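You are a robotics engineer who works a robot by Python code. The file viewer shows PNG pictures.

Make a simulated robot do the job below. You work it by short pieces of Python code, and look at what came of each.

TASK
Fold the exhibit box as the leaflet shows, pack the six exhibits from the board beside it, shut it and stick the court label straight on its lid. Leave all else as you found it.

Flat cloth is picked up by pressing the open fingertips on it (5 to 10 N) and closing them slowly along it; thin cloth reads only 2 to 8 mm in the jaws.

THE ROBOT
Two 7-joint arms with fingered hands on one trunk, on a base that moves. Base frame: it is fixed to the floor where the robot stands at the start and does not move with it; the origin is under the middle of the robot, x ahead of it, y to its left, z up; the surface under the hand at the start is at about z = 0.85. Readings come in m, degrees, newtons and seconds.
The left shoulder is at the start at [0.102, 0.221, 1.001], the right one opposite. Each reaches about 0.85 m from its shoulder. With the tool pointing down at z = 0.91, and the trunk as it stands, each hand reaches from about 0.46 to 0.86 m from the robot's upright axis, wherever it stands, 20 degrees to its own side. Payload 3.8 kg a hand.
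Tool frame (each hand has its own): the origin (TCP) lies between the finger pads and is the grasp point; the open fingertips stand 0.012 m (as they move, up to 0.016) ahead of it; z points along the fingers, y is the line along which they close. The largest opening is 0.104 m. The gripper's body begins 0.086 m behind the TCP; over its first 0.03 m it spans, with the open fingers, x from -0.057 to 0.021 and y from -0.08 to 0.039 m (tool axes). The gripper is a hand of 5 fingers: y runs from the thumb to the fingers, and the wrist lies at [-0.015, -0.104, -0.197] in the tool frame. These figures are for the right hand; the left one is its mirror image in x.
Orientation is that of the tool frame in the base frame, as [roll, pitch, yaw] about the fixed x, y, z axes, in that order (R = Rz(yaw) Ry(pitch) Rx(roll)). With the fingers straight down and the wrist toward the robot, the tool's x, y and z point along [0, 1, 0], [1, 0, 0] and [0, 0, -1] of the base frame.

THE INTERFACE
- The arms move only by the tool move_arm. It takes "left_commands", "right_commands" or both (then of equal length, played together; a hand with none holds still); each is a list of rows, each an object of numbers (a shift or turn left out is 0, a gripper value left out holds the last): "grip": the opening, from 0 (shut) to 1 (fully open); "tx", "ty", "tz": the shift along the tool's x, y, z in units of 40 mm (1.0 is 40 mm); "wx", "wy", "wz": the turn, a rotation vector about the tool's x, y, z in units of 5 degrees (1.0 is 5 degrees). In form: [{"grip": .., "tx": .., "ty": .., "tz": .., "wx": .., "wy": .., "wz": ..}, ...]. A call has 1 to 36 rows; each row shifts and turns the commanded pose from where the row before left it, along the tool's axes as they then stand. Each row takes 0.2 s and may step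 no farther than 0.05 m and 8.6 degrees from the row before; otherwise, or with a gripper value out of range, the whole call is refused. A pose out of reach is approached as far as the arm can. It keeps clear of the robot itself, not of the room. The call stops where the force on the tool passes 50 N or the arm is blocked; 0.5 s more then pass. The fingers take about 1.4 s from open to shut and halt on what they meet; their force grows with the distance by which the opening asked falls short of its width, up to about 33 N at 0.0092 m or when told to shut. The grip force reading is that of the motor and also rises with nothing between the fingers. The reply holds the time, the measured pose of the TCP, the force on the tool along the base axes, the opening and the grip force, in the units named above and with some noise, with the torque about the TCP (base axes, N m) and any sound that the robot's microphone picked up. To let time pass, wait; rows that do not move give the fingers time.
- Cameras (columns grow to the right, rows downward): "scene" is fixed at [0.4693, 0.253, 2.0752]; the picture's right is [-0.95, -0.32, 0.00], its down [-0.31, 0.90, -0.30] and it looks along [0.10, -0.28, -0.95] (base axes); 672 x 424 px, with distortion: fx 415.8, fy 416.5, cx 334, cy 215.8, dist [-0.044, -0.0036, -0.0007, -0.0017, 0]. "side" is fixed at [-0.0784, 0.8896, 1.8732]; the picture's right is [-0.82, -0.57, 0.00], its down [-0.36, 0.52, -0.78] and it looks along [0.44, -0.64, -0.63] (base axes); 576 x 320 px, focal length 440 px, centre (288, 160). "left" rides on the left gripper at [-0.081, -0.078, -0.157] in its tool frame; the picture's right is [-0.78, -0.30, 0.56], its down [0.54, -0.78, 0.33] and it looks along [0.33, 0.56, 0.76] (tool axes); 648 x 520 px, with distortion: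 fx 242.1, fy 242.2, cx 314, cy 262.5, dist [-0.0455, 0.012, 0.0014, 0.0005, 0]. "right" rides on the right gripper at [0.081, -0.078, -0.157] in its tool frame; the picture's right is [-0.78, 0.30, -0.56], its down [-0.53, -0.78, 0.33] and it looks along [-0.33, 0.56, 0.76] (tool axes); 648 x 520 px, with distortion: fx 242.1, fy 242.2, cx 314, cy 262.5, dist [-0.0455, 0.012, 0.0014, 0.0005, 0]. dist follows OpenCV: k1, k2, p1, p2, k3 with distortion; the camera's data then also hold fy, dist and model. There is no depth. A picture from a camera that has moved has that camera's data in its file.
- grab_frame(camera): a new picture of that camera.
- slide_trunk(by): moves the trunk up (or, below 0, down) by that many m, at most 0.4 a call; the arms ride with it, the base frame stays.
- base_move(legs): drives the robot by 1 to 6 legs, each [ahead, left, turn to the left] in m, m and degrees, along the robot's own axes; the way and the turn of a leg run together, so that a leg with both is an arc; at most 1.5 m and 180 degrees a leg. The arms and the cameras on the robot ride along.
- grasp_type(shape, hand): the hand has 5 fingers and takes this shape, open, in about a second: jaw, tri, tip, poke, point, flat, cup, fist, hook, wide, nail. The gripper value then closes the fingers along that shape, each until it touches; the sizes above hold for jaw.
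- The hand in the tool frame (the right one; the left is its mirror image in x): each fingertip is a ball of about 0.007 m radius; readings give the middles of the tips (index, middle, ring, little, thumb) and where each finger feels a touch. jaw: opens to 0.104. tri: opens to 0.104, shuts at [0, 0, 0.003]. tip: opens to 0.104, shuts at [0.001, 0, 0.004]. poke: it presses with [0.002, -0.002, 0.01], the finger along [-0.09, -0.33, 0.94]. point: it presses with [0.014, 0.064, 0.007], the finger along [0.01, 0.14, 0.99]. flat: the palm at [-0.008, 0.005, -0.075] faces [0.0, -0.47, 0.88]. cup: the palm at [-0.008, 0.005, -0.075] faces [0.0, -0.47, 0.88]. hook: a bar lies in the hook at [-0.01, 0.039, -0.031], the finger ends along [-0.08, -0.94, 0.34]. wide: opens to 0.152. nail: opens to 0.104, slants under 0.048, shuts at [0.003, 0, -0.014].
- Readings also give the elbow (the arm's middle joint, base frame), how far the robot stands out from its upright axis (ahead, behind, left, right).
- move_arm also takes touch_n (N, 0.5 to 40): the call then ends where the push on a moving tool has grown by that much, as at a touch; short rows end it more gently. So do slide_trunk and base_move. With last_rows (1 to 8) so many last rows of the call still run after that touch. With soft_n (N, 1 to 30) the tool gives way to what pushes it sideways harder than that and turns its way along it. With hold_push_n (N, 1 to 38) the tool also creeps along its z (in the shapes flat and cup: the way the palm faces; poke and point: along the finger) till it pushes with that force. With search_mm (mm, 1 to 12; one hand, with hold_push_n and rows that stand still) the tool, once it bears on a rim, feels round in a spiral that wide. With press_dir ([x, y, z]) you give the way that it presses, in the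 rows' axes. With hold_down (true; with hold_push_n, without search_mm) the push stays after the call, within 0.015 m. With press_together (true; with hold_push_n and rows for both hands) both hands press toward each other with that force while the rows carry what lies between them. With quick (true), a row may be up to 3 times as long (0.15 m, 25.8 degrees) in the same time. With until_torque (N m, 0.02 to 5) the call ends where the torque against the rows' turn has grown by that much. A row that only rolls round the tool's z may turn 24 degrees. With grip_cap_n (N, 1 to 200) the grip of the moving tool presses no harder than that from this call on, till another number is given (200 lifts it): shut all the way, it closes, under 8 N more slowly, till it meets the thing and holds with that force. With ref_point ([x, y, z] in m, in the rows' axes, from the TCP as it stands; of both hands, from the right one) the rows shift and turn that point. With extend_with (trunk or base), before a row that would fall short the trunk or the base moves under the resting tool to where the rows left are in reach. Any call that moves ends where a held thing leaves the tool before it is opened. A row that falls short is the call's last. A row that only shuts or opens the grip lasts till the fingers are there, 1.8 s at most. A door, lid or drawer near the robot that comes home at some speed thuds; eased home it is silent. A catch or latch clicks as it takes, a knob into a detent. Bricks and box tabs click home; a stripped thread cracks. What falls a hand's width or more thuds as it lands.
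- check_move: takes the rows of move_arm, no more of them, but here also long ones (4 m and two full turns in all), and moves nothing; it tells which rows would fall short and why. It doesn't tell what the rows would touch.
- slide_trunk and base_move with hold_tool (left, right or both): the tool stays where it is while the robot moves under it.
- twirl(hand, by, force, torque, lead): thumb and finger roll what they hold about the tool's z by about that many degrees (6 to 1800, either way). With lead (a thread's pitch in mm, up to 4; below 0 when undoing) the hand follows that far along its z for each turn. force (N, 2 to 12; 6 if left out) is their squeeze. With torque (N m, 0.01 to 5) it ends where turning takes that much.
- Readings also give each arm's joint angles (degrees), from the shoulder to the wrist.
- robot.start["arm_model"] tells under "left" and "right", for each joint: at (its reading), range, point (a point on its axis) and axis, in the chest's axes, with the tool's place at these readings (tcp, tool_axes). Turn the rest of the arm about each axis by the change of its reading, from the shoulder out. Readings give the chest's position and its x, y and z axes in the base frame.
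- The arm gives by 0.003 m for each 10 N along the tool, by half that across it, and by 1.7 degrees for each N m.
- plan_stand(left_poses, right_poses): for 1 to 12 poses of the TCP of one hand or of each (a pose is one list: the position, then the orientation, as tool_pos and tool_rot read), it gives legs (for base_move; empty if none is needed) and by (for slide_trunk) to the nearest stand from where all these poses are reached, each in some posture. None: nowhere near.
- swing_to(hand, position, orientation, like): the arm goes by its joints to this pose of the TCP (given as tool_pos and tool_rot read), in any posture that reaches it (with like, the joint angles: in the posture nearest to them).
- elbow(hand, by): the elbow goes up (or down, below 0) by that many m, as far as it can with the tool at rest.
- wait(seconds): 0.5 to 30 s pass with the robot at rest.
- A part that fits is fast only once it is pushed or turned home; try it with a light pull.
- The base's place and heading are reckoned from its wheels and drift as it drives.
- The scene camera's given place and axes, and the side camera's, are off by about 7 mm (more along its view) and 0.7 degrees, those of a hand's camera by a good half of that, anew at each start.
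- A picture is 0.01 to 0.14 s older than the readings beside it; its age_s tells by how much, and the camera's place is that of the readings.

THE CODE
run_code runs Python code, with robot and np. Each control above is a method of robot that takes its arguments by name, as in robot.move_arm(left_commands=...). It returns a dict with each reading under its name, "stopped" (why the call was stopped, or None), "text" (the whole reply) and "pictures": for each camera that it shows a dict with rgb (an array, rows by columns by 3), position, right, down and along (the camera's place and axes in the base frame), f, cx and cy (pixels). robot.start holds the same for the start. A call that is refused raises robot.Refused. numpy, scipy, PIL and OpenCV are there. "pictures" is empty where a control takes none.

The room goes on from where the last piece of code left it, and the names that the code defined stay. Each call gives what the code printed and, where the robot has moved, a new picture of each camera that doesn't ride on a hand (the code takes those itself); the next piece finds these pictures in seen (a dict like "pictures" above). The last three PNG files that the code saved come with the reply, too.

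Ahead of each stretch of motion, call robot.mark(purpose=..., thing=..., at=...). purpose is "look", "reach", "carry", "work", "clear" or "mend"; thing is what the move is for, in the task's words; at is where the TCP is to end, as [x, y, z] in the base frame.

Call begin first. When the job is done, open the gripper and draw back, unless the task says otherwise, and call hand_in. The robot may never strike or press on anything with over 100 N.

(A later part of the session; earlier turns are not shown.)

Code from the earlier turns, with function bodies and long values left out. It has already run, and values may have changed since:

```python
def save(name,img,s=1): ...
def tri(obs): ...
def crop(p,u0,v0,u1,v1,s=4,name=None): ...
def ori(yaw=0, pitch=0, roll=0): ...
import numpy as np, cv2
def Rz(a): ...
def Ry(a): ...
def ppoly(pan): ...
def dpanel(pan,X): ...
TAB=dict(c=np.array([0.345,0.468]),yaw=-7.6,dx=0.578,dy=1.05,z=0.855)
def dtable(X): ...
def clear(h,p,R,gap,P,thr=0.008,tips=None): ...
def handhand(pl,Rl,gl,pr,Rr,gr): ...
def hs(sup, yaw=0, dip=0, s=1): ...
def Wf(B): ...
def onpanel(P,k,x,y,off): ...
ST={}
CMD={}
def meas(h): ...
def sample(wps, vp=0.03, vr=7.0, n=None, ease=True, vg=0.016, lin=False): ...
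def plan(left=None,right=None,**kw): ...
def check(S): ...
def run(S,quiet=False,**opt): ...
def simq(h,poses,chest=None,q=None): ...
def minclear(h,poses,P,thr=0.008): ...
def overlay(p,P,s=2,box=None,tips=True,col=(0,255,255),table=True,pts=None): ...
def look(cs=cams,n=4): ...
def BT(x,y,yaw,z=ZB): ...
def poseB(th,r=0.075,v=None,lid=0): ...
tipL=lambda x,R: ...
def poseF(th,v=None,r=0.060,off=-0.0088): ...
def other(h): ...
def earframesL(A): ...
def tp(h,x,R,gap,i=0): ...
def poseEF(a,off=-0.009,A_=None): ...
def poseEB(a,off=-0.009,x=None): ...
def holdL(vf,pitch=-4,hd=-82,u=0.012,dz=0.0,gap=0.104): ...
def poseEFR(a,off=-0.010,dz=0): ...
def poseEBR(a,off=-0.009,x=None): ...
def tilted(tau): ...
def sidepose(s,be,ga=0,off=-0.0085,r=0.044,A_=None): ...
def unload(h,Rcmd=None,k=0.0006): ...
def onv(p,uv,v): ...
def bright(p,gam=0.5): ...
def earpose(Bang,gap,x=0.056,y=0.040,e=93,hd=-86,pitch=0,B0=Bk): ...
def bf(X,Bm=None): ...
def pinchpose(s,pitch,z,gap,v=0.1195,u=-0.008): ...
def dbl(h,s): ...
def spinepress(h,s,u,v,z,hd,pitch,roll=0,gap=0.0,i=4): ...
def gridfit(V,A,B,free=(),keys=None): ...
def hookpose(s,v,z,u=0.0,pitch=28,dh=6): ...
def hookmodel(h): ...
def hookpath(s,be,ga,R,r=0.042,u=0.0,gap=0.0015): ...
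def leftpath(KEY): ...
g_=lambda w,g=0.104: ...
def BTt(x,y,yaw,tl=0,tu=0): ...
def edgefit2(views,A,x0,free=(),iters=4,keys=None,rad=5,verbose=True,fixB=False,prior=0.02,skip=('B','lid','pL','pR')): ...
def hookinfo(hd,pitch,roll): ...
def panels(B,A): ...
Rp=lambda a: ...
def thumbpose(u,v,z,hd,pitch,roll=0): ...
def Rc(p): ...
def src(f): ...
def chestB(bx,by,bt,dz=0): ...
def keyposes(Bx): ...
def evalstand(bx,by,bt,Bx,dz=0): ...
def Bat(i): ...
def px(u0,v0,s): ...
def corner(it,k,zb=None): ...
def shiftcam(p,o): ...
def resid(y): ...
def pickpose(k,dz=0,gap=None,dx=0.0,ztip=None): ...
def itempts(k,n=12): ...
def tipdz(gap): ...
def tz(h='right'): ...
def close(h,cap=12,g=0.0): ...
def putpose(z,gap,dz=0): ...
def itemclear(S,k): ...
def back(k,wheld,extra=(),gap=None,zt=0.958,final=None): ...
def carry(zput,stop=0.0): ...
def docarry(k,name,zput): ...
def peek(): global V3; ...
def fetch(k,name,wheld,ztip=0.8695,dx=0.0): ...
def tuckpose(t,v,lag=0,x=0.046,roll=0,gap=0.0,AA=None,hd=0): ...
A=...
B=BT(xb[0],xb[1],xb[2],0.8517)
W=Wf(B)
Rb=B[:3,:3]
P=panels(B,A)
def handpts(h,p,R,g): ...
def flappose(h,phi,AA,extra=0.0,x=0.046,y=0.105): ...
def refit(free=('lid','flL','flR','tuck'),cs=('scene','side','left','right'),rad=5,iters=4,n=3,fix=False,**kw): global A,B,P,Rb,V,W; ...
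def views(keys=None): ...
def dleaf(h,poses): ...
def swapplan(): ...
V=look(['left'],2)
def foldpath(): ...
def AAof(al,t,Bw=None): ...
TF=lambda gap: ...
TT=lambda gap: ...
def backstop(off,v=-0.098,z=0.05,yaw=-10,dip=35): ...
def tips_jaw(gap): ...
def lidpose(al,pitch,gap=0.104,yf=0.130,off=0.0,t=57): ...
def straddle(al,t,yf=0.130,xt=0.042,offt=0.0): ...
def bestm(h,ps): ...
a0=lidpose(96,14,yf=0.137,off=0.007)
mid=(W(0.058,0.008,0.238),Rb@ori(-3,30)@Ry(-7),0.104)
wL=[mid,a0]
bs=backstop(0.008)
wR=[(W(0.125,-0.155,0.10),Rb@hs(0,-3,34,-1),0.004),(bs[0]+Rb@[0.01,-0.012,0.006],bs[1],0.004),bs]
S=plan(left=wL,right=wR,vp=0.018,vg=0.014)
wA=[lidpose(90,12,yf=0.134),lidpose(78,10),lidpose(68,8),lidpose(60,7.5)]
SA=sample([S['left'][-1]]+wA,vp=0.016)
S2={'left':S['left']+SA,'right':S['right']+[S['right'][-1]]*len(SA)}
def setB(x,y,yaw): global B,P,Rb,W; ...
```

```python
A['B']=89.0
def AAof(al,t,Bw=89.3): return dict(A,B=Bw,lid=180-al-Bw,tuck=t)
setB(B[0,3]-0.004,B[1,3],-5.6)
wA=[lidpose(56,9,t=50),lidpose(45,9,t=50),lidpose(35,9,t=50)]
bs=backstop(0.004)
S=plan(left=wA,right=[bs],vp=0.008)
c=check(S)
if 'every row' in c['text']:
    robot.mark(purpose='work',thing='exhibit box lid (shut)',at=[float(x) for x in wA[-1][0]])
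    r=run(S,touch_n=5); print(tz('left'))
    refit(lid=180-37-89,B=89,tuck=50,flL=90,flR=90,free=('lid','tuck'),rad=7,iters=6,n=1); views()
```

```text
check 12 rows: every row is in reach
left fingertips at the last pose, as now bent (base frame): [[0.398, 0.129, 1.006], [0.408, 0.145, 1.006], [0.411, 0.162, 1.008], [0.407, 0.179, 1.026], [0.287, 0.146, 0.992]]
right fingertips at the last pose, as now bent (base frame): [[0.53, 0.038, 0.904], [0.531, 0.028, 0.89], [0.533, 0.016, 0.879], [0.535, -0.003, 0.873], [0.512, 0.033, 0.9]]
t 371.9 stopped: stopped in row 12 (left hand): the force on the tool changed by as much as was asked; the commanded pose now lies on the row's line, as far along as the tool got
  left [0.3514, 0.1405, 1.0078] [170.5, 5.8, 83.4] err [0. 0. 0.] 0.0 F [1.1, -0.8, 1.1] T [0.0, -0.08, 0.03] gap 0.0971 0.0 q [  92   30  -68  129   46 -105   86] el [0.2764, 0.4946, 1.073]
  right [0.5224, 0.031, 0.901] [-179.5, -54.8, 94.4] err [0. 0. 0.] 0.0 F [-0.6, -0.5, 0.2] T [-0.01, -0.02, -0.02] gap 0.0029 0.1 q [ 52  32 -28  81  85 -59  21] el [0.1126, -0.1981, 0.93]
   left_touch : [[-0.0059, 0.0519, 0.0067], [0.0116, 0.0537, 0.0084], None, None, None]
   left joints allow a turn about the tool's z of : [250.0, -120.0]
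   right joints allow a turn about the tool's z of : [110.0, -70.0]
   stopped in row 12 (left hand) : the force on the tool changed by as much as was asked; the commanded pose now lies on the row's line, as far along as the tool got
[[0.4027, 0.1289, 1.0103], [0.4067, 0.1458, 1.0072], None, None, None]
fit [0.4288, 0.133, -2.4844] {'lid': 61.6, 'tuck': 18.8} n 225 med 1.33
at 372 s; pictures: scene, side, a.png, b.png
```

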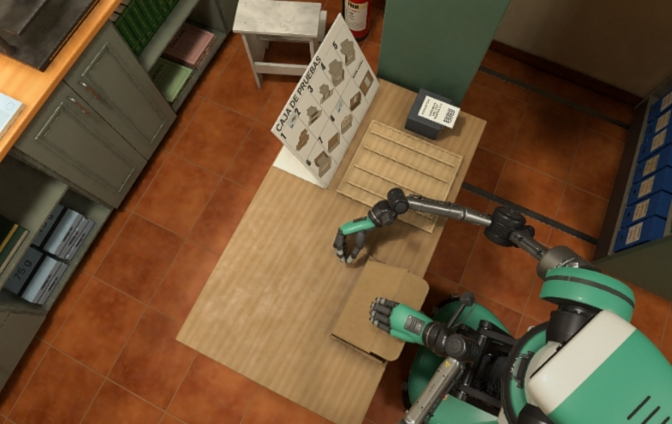

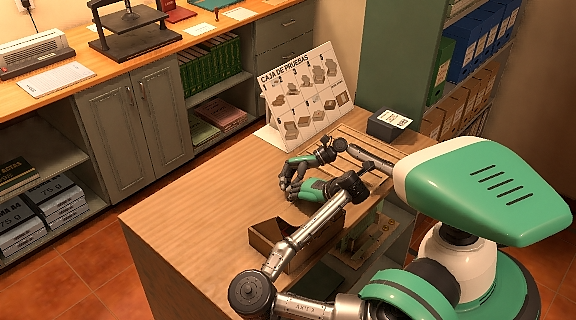

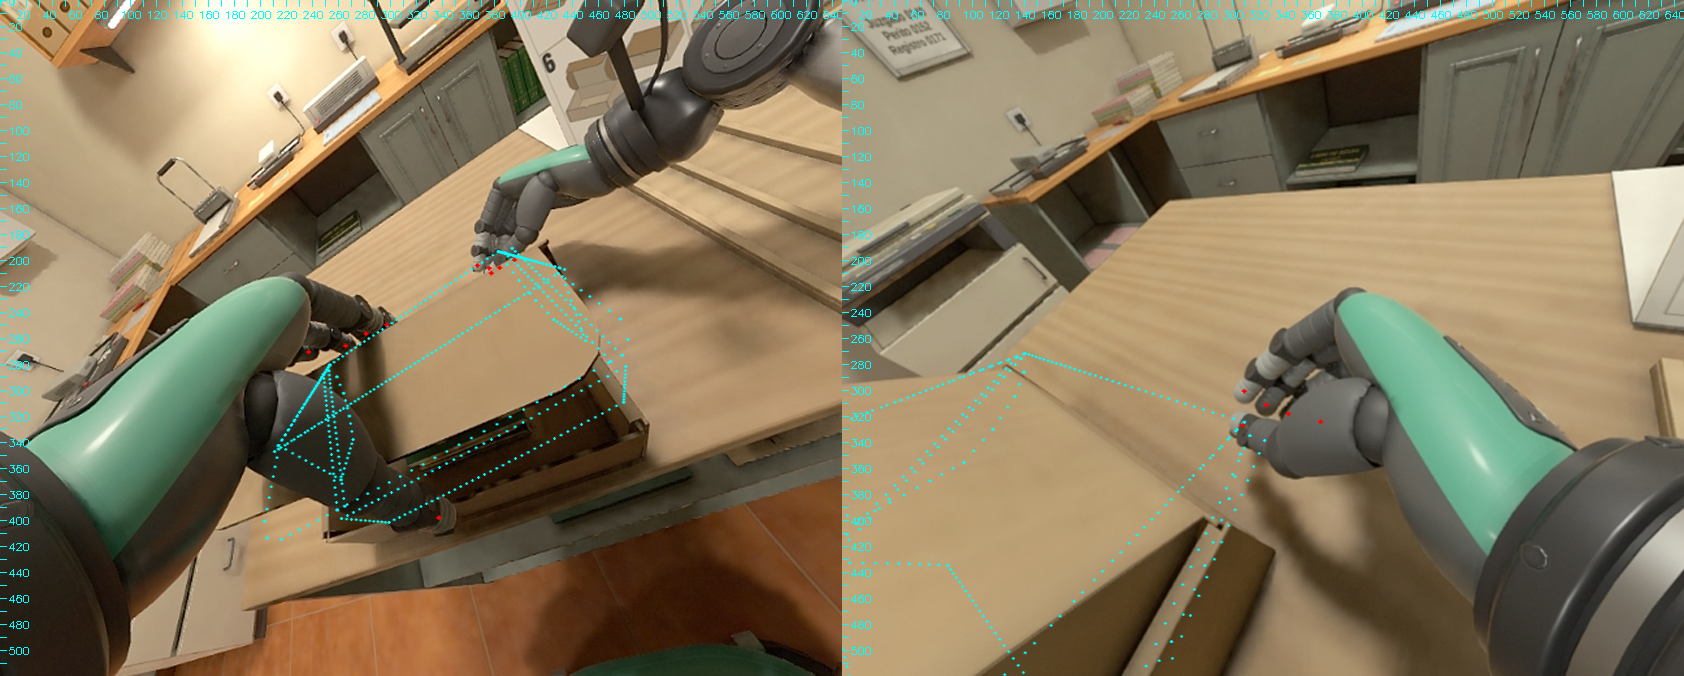

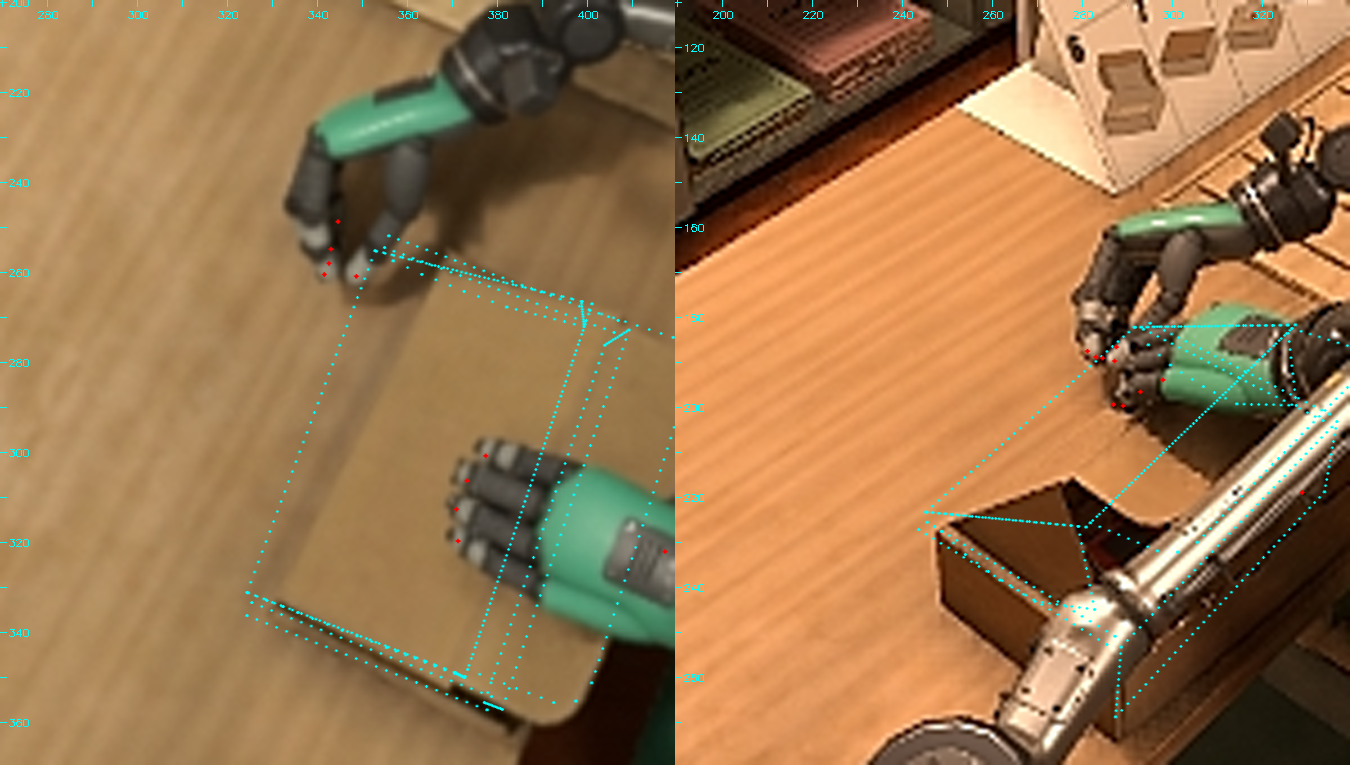

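```python
setB(0.400,0.139,-9)
refit(lid=180-43-89,B=89,tuck=50,flL=90,flR=90,free=('lid','tuck'),rad=7,iters=6,n=1)
xb,A=edgefit2(list(V.values()),A,[B[0,3],B[1,3],np.degrees(np.arctan2(B[1,0],B[0,0]))],free=('lid','tuck','F','B'),rad=3,iters=3,skip=('pL','pR')); setB(*xb); views()
print((np.array([W(-0.08,0.12,0),W(-0.08,-0.12,0)])-np.r_[TAB['c'],0])@Rz(TAB['yaw']))
```

```text
fit [0.4014, 0.1401, -8.1889] {'lid': 47.3, 'tuck': 49.4} n 302 med 1.01
fit [0.4026, 0.1396, -8.9104] {'lid': 45.9, 'tuck': 45.0, 'F': 85.4, 'B': 90.3} n 494 med 0.8
[[ 0.01585563 -0.20334289  0.8517    ]
 [ 0.00997809 -0.44327091  0.8517    ]]
at 372 s; pictures: a.png, b.png
```

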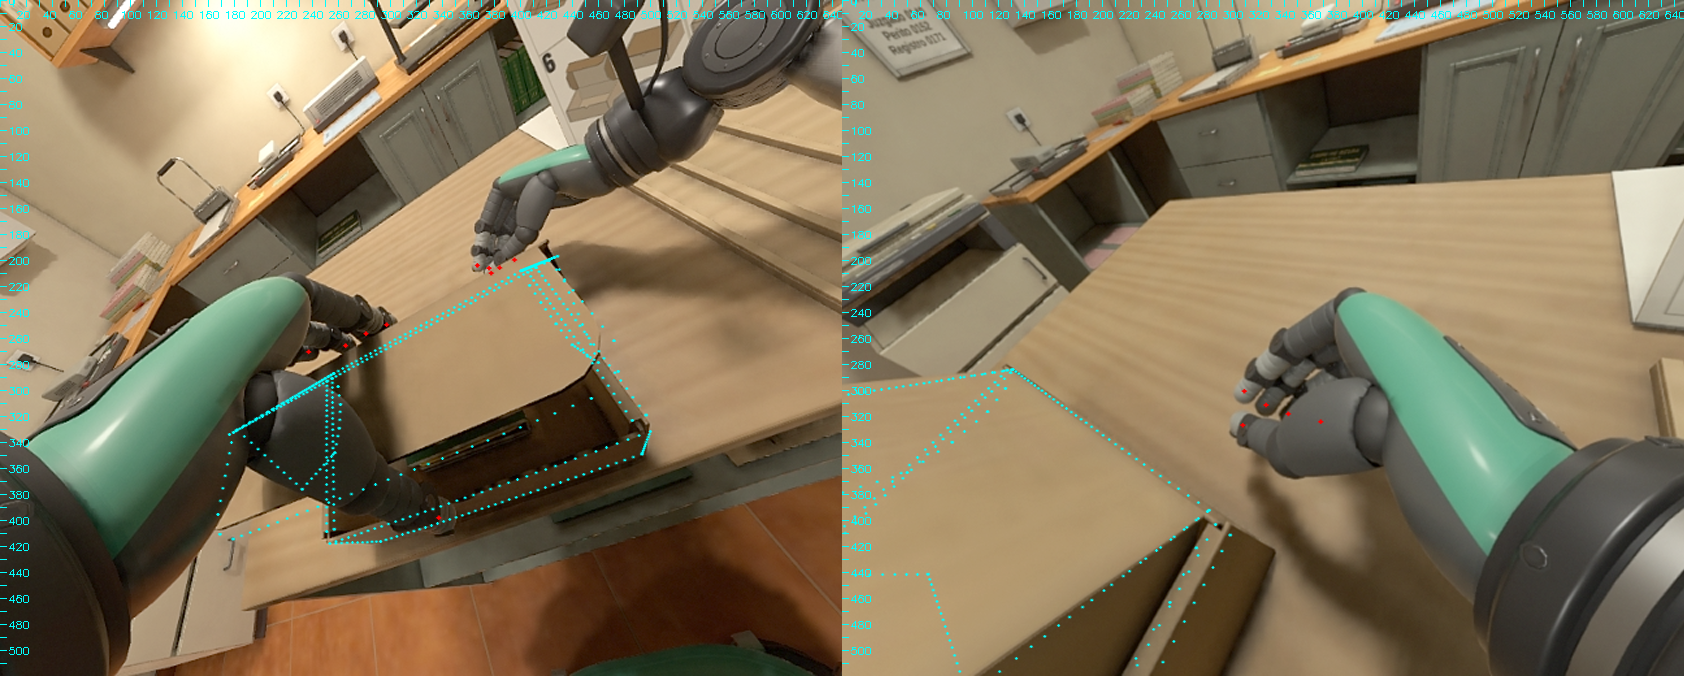

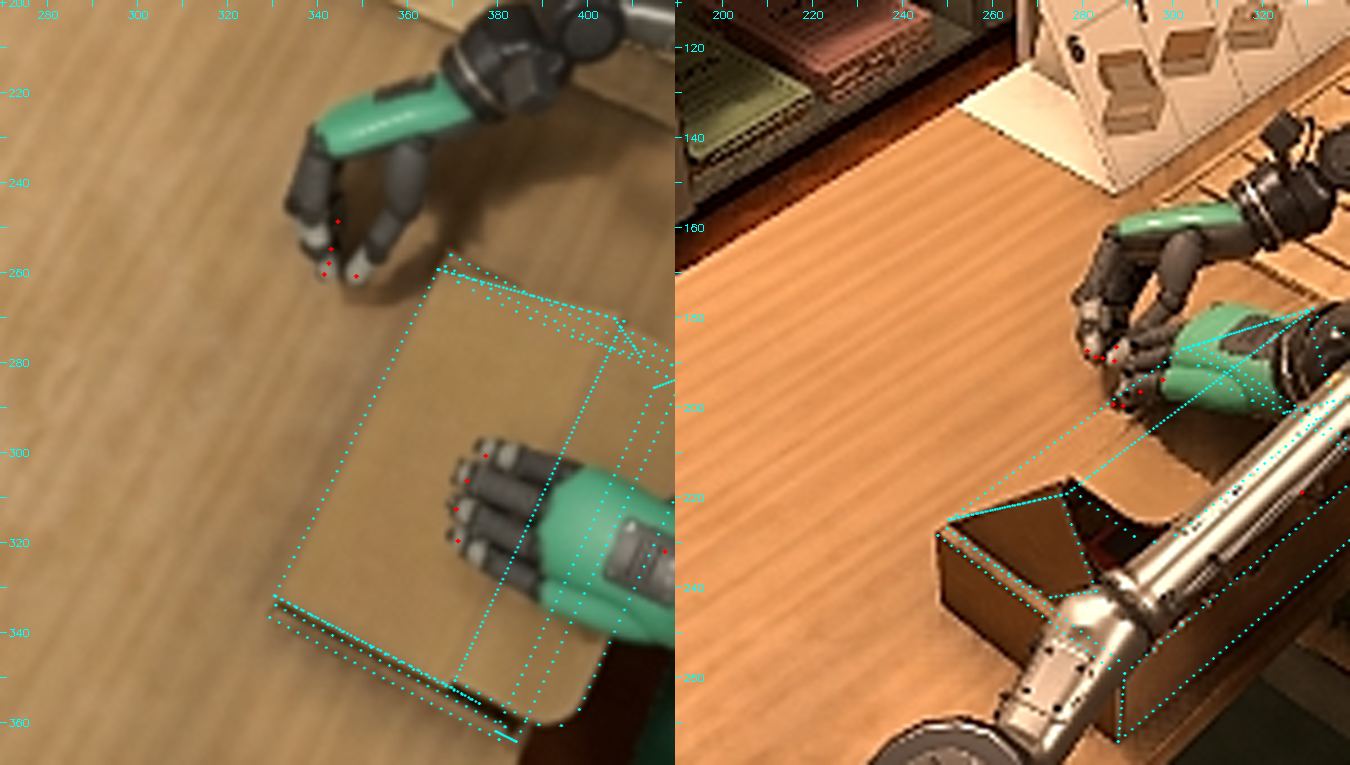

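```python
V=look(['scene','side','left','right'],4)
save('a.png',np.hstack([crop(bright(V['left'],0.6),230,170,520,440,3.2),crop(bright(V['right'],0.6),100,250,360,520,3.2)]))
save('b.png',np.hstack([crop(bright(V['scene'],0.7),315,245,440,375,6.5),crop(bright(V['side'],0.6),235,170,360,300,6.5)]))
```

```text
at 372 s; pictures: a.png, b.png
```

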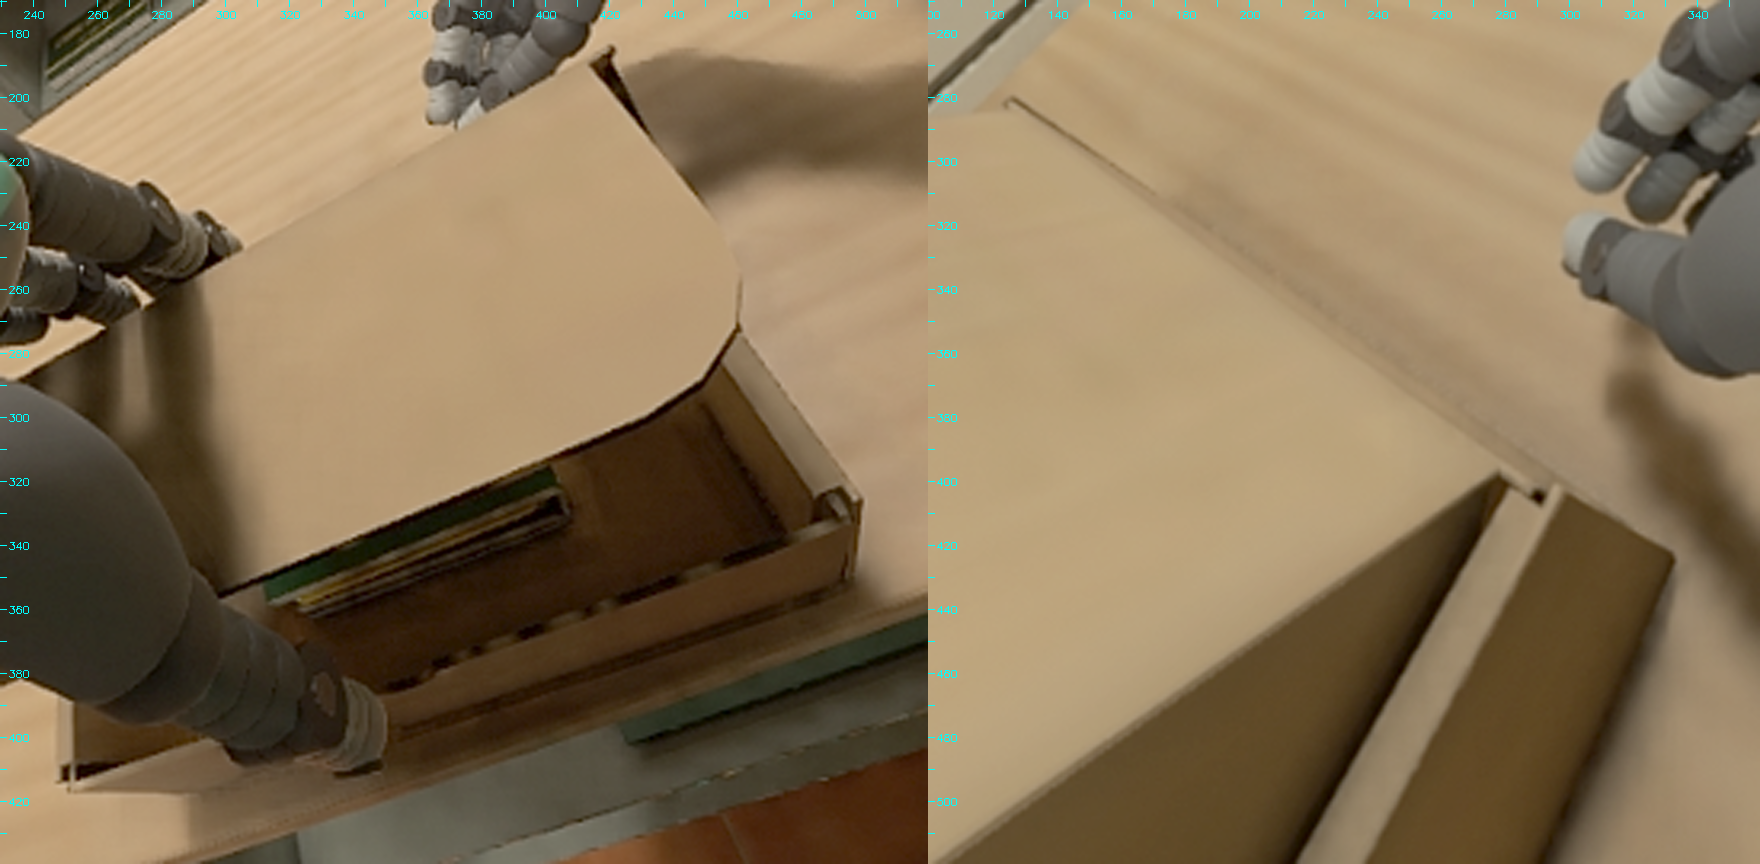

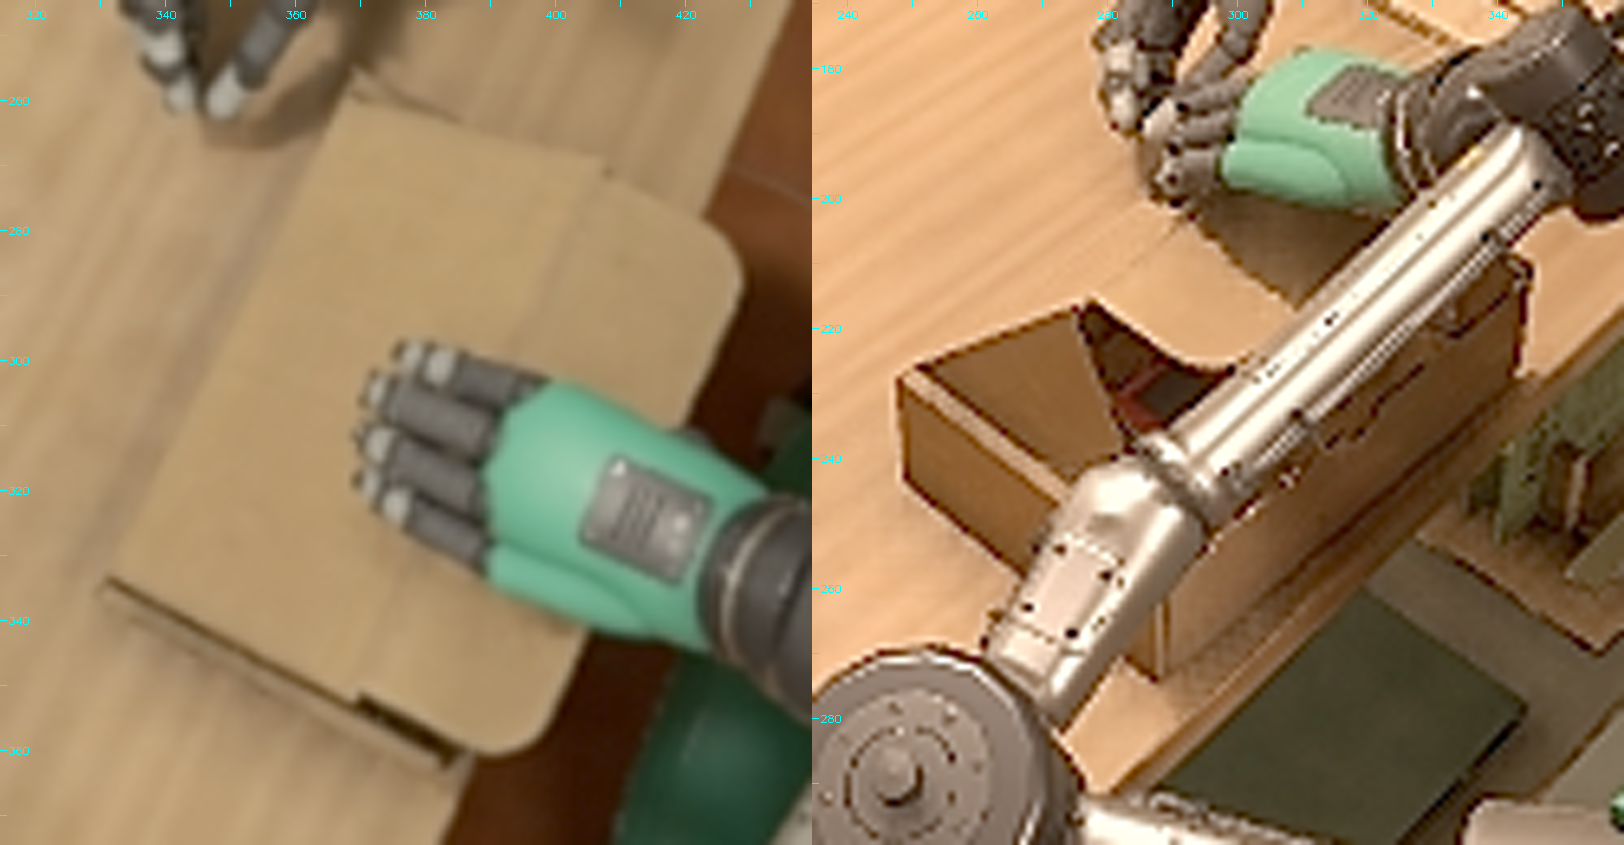

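```python
fL=px(230,170,3.2); fS=px(315,245,6.5); fD=px(235,170,6.5); fR=px(100,250,3.2)
for n_,obs in [('apexR',[(V['left'],fL(611,47)),(V['scene'],fS(604,158))]),('tuckL',[(V['scene'],fS(360,695)),(V['side'],fD(278,299))]),('hingeL',[(V['scene'],fS(107,577)),(V['side'],fD(100,367))]),('hingeR',[(V['scene'],fS(352,97)),(V['right'],fR(571,471))]),('tuckcornerR',[(V['left'],fL(648,421)),(V['scene'],fS(742,290))]),('FRtop',[(V['left'],fL(861,497)),(V['side'],fD(720,265))]),('FRbot',[(V['left'],fL(855,577)),(V['side'],fD(708,375))]),('BRtop',[(V['right'],fR(1562-928,483)),(V['scene'],fS(358,66))])]:
    X,e=tri(obs); print(n_,np.round(bf(X),4),e)
print(np.round(bf(ppoly(P['lid'])),4),np.round(bf(ppoly(P['tuck'])),4))
p_,R_=meas('left'); print(np.round(bf(np.array(ST['left_fingertips'])@R_.T+p_),4))
p_,R_=meas('right'); print(np.round(bf(np.array(ST['right_fingertips'])@R_.T+p_),4))
```

```text
apexR [-0.0261 -0.1115  0.1871] [array([ 2.5, -1.8]), array([-0.3,  0.5])]
tuckL [-0.0297  0.1086  0.1905] [array([ 0.4, -0.2]), array([-0.4,  0. ])]
hingeL [0.0768 0.1142 0.0741] [array([-0.2,  0.1]), array([ 0.2, -0. ])]
hingeR [ 0.0754 -0.1124  0.0776] [array([-0.3, -0.1]), array([-0.8,  1.8])]
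tuckcornerR [-0.0951 -0.086   0.1909] [array([ 7.7, -6.5]), array([-0.3,  1.6])]
FRtop [-0.083  -0.1212  0.0773] [array([1.1, 0.8]), array([-0.3, -0.1])]
FRbot [-0.0825 -0.1222  0.0018] [array([0.9, 0.6]), array([-0.3, -0.1])]
BRtop [ 0.0791 -0.125   0.0814] [array([-1.1,  2.4]), array([-0.4, -0.2])]
[[ 0.0791 -0.111   0.074 ]
 [-0.0306 -0.111   0.1792]
 [-0.0306  0.111   0.1792]
 [ 0.0791  0.111   0.074 ]] [[-0.0306 -0.107   0.1792]
 [-0.0806 -0.107   0.1782]
 [-0.0916 -0.102   0.178 ]
 [-0.0966 -0.09    0.1779]
 [-0.0966  0.09    0.1779]
 [-0.0916  0.102   0.178 ]
 [-0.0806  0.107   0.1782]
 [-0.0306  0.107   0.1792]]
[[ 0.0058 -0.01    0.1621]
 [ 0.0091  0.0071  0.1615]
 [ 0.0077  0.024   0.1625]
 [-0.      0.0405  0.1804]
 [-0.1083 -0.0102  0.144 ]]
[[ 0.1429 -0.0796  0.052 ]
 [ 0.1447 -0.0897  0.0382]
 [ 0.1487 -0.1008  0.0271]
 [ 0.1534 -0.1202  0.0222]
 [ 0.1245 -0.0885  0.0482]]
at 372 s; pictures: none, as the robot has not moved
```

```python
A.update(B=90.0,lid=180-47.5-90,tuck=49,F=86.0); P=panels(B,A)
def AAof(al,t,Bw=90.0): return dict(A,B=Bw,lid=180-al-Bw,tuck=t)
pm,Rm=meas('left'); print(clear('left',pm,Rm,0.099,P,0.012))
def backstop(u_shift=0.0,v=-0.035,z=0.05,yaw=-20,dip=42):
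    R=Rb@hs(0,yaw,dip,-1); Q=panels(B,AAof(28,90))
    for u in np.arange(0.14,0.08,-0.0005):
        X,r_,n_=handpts('right',W(u,v,z),R,0.004); d=np.min([dpanel(Q[k],X)-r_ for k in('B','sR','pR','lid')],axis=0)
        if d.min()<0.0005: break
    print('contact',n_[d.argmin()],np.round(bf(X[d.argmin()]),3))
    return (W(u+u_shift,v,z),R,0.004)
bs=backstop(0.03); print(simq('right',[bs]),bestm('right',bs),dleaf('right',[bs]),clear('right',*bs,{},0.02))
seq=[(44,7,0.113,-0.008),(39,4,0.115,-0.016),(33,2,0.117,-0.025),(26,1,0.119,-0.035)]
wA=[]
for al,pi_,yf,v in seq:
    VL=v; ps=lidpose(al,pi_,gap=0.101,yf=yf,t=49); wA.append(ps[:2]+(0.104,))
    Q=panels(B,AAof(al,49))
    print(al,np.round(bf(ps[0]),3),[c for c in clear('left',*ps,Q,0.012) if 'thumb' in c[2] or 'palm' in c[2]],'th',np.round(bf(ps[0]+ps[1]@TT(0.101)),3),'tip',np.round(bf(onpanel(Q,'tuck',0.066,0,0)),3),simq('left',[ps])[0][:2],bestm('left',ps)[0],handhand(*ps,*bs))
S=plan(left=wA,right=[bs],vp=0.008); c=check(S)
print(minclear('right',S['right'],P,0.02))
```

```text
[(-4.5, 'lid', 'middle_tip'), (-3.2, 'lid', 'ring_tip'), (-2.3, 'lid', 'index_tip'), (-1.4, 'lid', 'middle'), (-0.5, 'lid', 'ring'), (-0.1, 'lid', 'index'), (3.1, 'lid', 'little_tip'), (4.7, 'lid', 'little'), (5.6, 'tuck', 'thumb'), (7.6, 'tuck', 'little'), (8.2, 'tuck', 'index'), (9.1, 'tuck', 'ring'), (10.6, 'tuck', 'middle')]
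contact thumb [ 0.092 -0.07   0.077]
[(array([ 58,  26, -35,  79,  80, -61,  21]), np.float64(0.1), np.float64(0.0), array([ 0.14, -0.17,  0.94]))] (61, array([ 76,  39, -66,  79, 103, -44,  21])) 0.18808372415052596 []
44 [-0.053 -0.008  0.156] [(5.0, 'tuck', 'thumb')] th [-0.111 -0.008  0.146] tip [-0.096 -0.     0.174] (array([  91,   31,  -66,  129,   50, -103,   83]), np.float64(0.0)) 15 (111.6, 'index', 'cam')
39 [-0.062 -0.016  0.154] [(7.7, 'tuck', 'thumb'), (11.0, 'tuck', 'thumb_tip')] th [-0.12  -0.016  0.147] tip [-0.104 -0.     0.158] (array([  91,   29,  -65,  127,   52, -105,   84]), np.float64(0.0)) 16 (110.7, 'index', 'cam')
33 [-0.071 -0.025  0.148] [(10.4, 'tuck', 'thumb_tip')] th [-0.13  -0.025  0.143] tip [-0.111  0.     0.139] (array([  91,   27,  -66,  127,   53, -106,   85]), np.float64(0.0)) 17 (111.6, 'index', 'cam')
26 [-0.081 -0.035  0.138] [] th [-0.14  -0.035  0.134] tip [-0.118 -0.     0.115] (array([  90,   25,  -67,  127,   53, -107,   87]), np.float64(0.0)) 17 (114.7, 'index', 'cam')
check 9 rows: every row is in reach
left fingertips at the last pose, as now bent (base frame): [[0.374, 0.102, 0.986], [0.378, 0.118, 0.983], [0.381, 0.135, 0.985], [0.38, 0.153, 1.004], [0.259, 0.126, 0.985]]
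right fingertips at the last pose, as now bent (base frame): [[0.533, 0.093, 0.904], [0.535, 0.082, 0.891], [0.539, 0.069, 0.882], [0.544, 0.05, 0.879], [0.515, 0.086, 0.9]]
[(16.6, 0, 'table', 'little_tip'), (19.7, 0, 'table', 'little')]
at 372 s; pictures: scene, side
```

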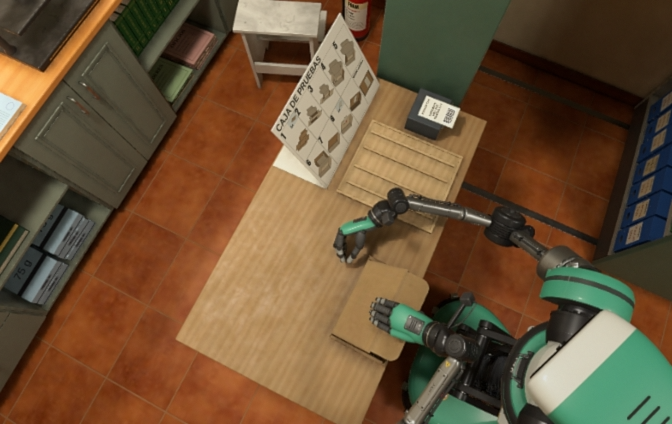

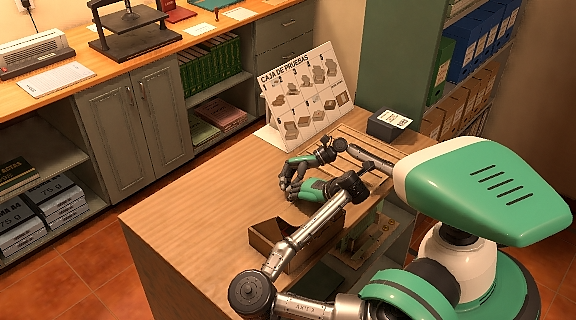

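```python
bs=backstop(0.03,v=-0.012,yaw=-30,dip=40); print(simq('right',[bs]),dleaf('right',[bs]),clear('right',*bs,{},0.02))
wA=[]
for al,pi_,yf,v in [(44,7,0.113,-0.007),(39,4,0.114,-0.008),(33,2,0.115,-0.01),(26,1,0.116,-0.012)]:
    VL=v; ps=lidpose(al,pi_,gap=0.101,yf=yf,t=49); wA.append(ps[:2]+(0.104,))
S=plan(left=wA,right=[bs],vp=0.008); c=check(S)
hh=min(handhand(*a,*b) for a,b in zip(S['left'],S['right'])); print(hh,minclear('right',S['right'],P,0.02))
if 'every row' in c['text'] and hh[0]>30:
    robot.mark(purpose='work',thing='exhibit box lid (shut)',at=[float(x) for x in wA[-1][0]])
    r=run(S); print(tz('left'))
    setB(B[0,3]-0.004,B[1,3],-9)
    refit(lid=180-28-90,tuck=49,free=('lid','tuck'),rad=7,iters=6,n=1); views()
```

```text
contact thumb_tip [ 0.088 -0.015  0.048]
[(array([ 63,  20, -35,  66,  87, -67,   8]), np.float64(0.0), np.float64(0.0), array([ 0.17, -0.15,  0.95]))] 0.1954958872261352 []
check 12 rows: every row is in reach
left fingertips at the last pose, as now bent (base frame): [[0.38, 0.124, 0.985], [0.385, 0.14, 0.982], [0.387, 0.157, 0.983], [0.387, 0.175, 1.003], [0.265, 0.148, 0.984]]
right fingertips at the last pose, as now bent (base frame): [[0.534, 0.117, 0.904], [0.538, 0.107, 0.891], [0.543, 0.095, 0.881], [0.551, 0.078, 0.877], [0.517, 0.107, 0.901]]
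(134.0, 'index', 'cam') [(16.5, 0, 'table', 'little_tip'), (19.6, 0, 'table', 'little')]
t 375.2 stopped: None
  left [0.3244, 0.1387, 0.9881] [179.2, 6.0, 81.2] err [ 1.1 -1.5  0.1] 0.3 F [1.4, 0.6, 1.2] T [0.02, -0.11, 0.01] gap 0.0955 0.0 q [  92   31  -68  129   56 -103   87] el [0.2751, 0.4974, 1.0773]
  right [0.5273, 0.108, 0.902] [179.7, -50.1, 111.3] err [0.1 0.1 0.3] 0.2 F [0.1, -0.2, 0.5] T [0.0, 0.02, 0.01] gap 0.0029 0.1 q [ 63  20 -34  67  86 -68   8] el [0.1696, -0.1454, 0.9497]
   left_touch : [None, [0.0133, 0.0575, 0.009], None, None, None]
   left joints allow a turn about the tool's z of : [240.0, -130.0]
   right joints allow a turn about the tool's z of : [100.0, -40.0]
[None, [0.3832, 0.1421, 0.9786], None, None, None]
fit [0.3972, 0.137, -9.1641] {'lid': 64.3, 'tuck': 37.8} n 262 med 0.66
at 375 s; pictures: scene, side, a.png, b.png
```

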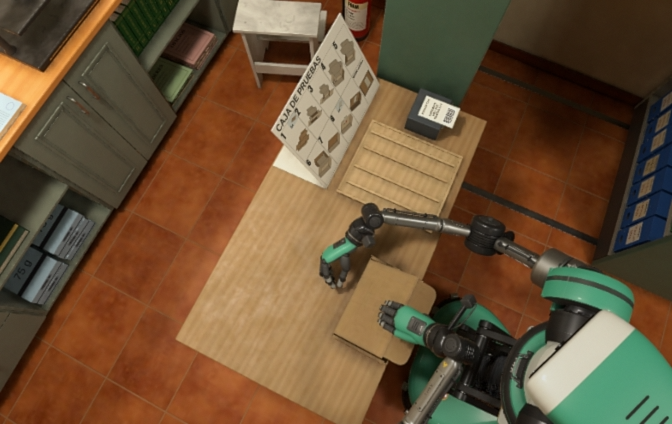

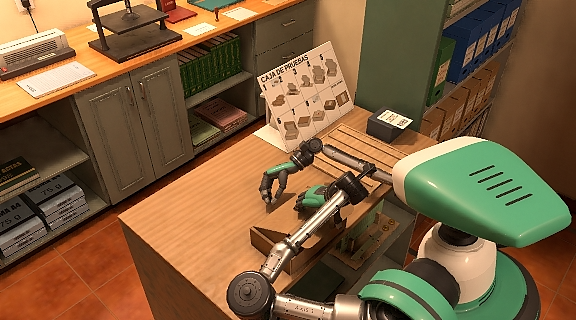

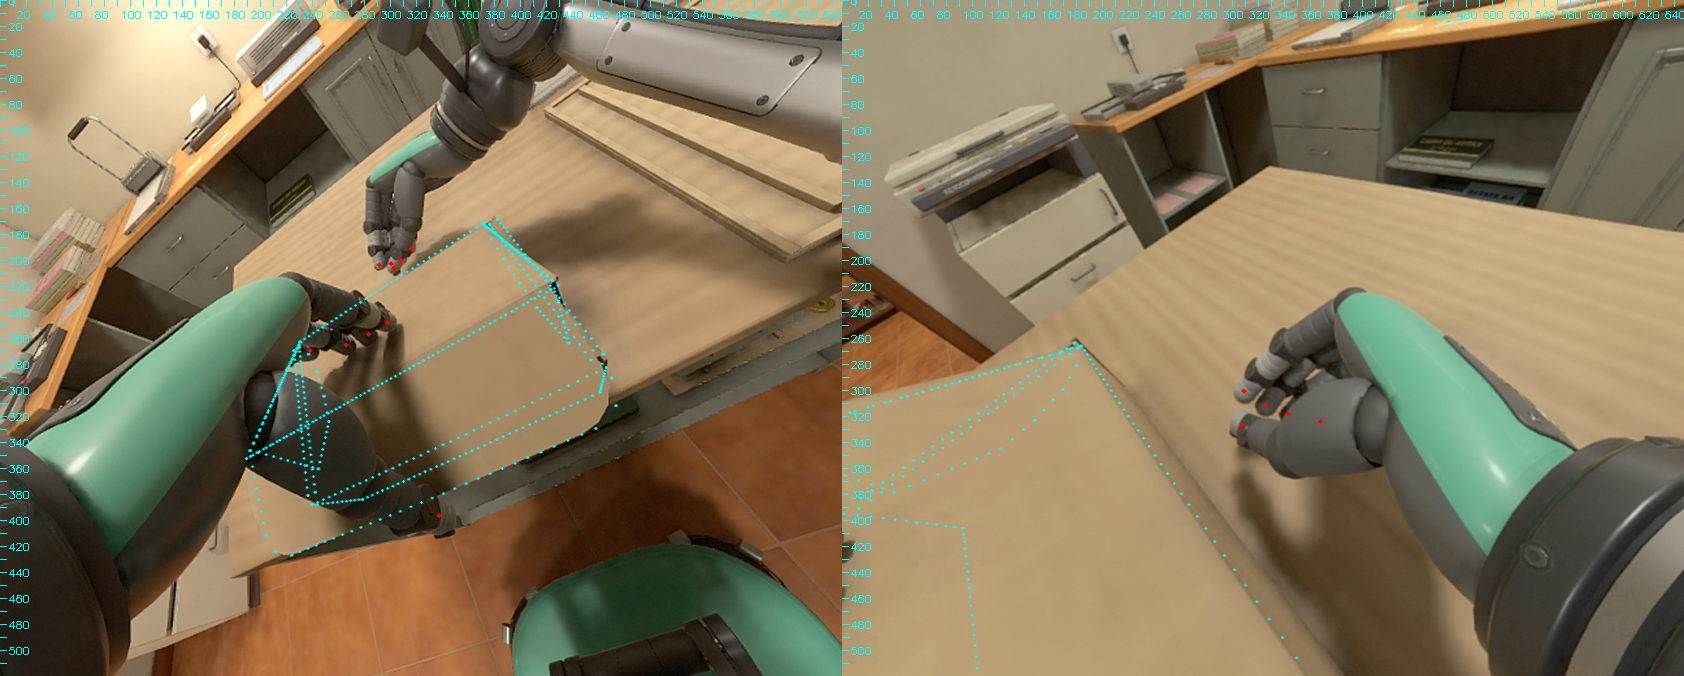

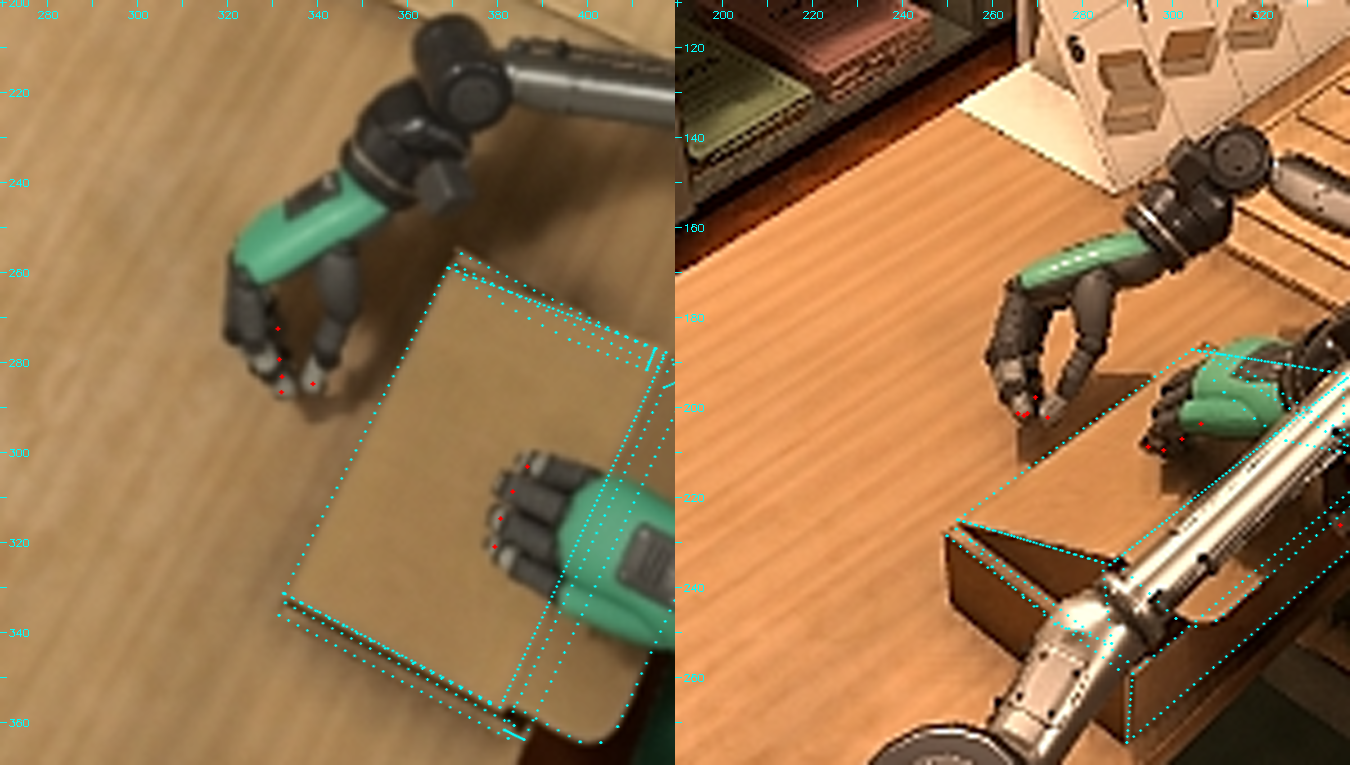

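```python
V=look(['scene','side','left','right'],3)
for t0 in (45,55):
    xb,A3=edgefit2([V['scene'],V['side'],V['left']],dict(A,tuck=t0,lid=63),[B[0,3],B[1,3],-9.1],free=('lid','tuck'),rad=3,iters=4,skip=('B','pL','pR'))
Q=panels(BTt(*xb),A3); Q={k:Q[k] for k in('lid','tuck','F','pL')}
save('a.png',overlay(bright(V['left'],0.7),Q,4,(170,150,500,460),table=False))
save('b.png',np.hstack([overlay(bright(V['scene'],0.7),Q,6,(320,245,450,380),table=False),overlay(bright(V['side'],0.6),Q,6,(235,160,365,295),table=False)]))
p_,R_=meas('left'); print(np.round(bf(np.array(ST['left_fingertips'])@R_.T+p_),4), bf(onpanel(Q,'tuck',0.066,0,0)))
```

```text
fit [0.3969, 0.1367, -9.089] {'lid': 64.1, 'tuck': 38.8} n 398 med 0.72
fit [0.3967, 0.1368, -9.0817] {'lid': 64.0, 'tuck': 38.8} n 397 med 0.67
[[-0.0141 -0.0155  0.1342]
 [-0.0129  0.0009  0.1318]
 [-0.0132  0.0181  0.1348]
 [-0.0161  0.0352  0.1523]
 [-0.1312 -0.0104  0.134 ]] [-0.12182567 -0.00045946  0.12611555]
at 378 s; pictures: a.png, b.png
```

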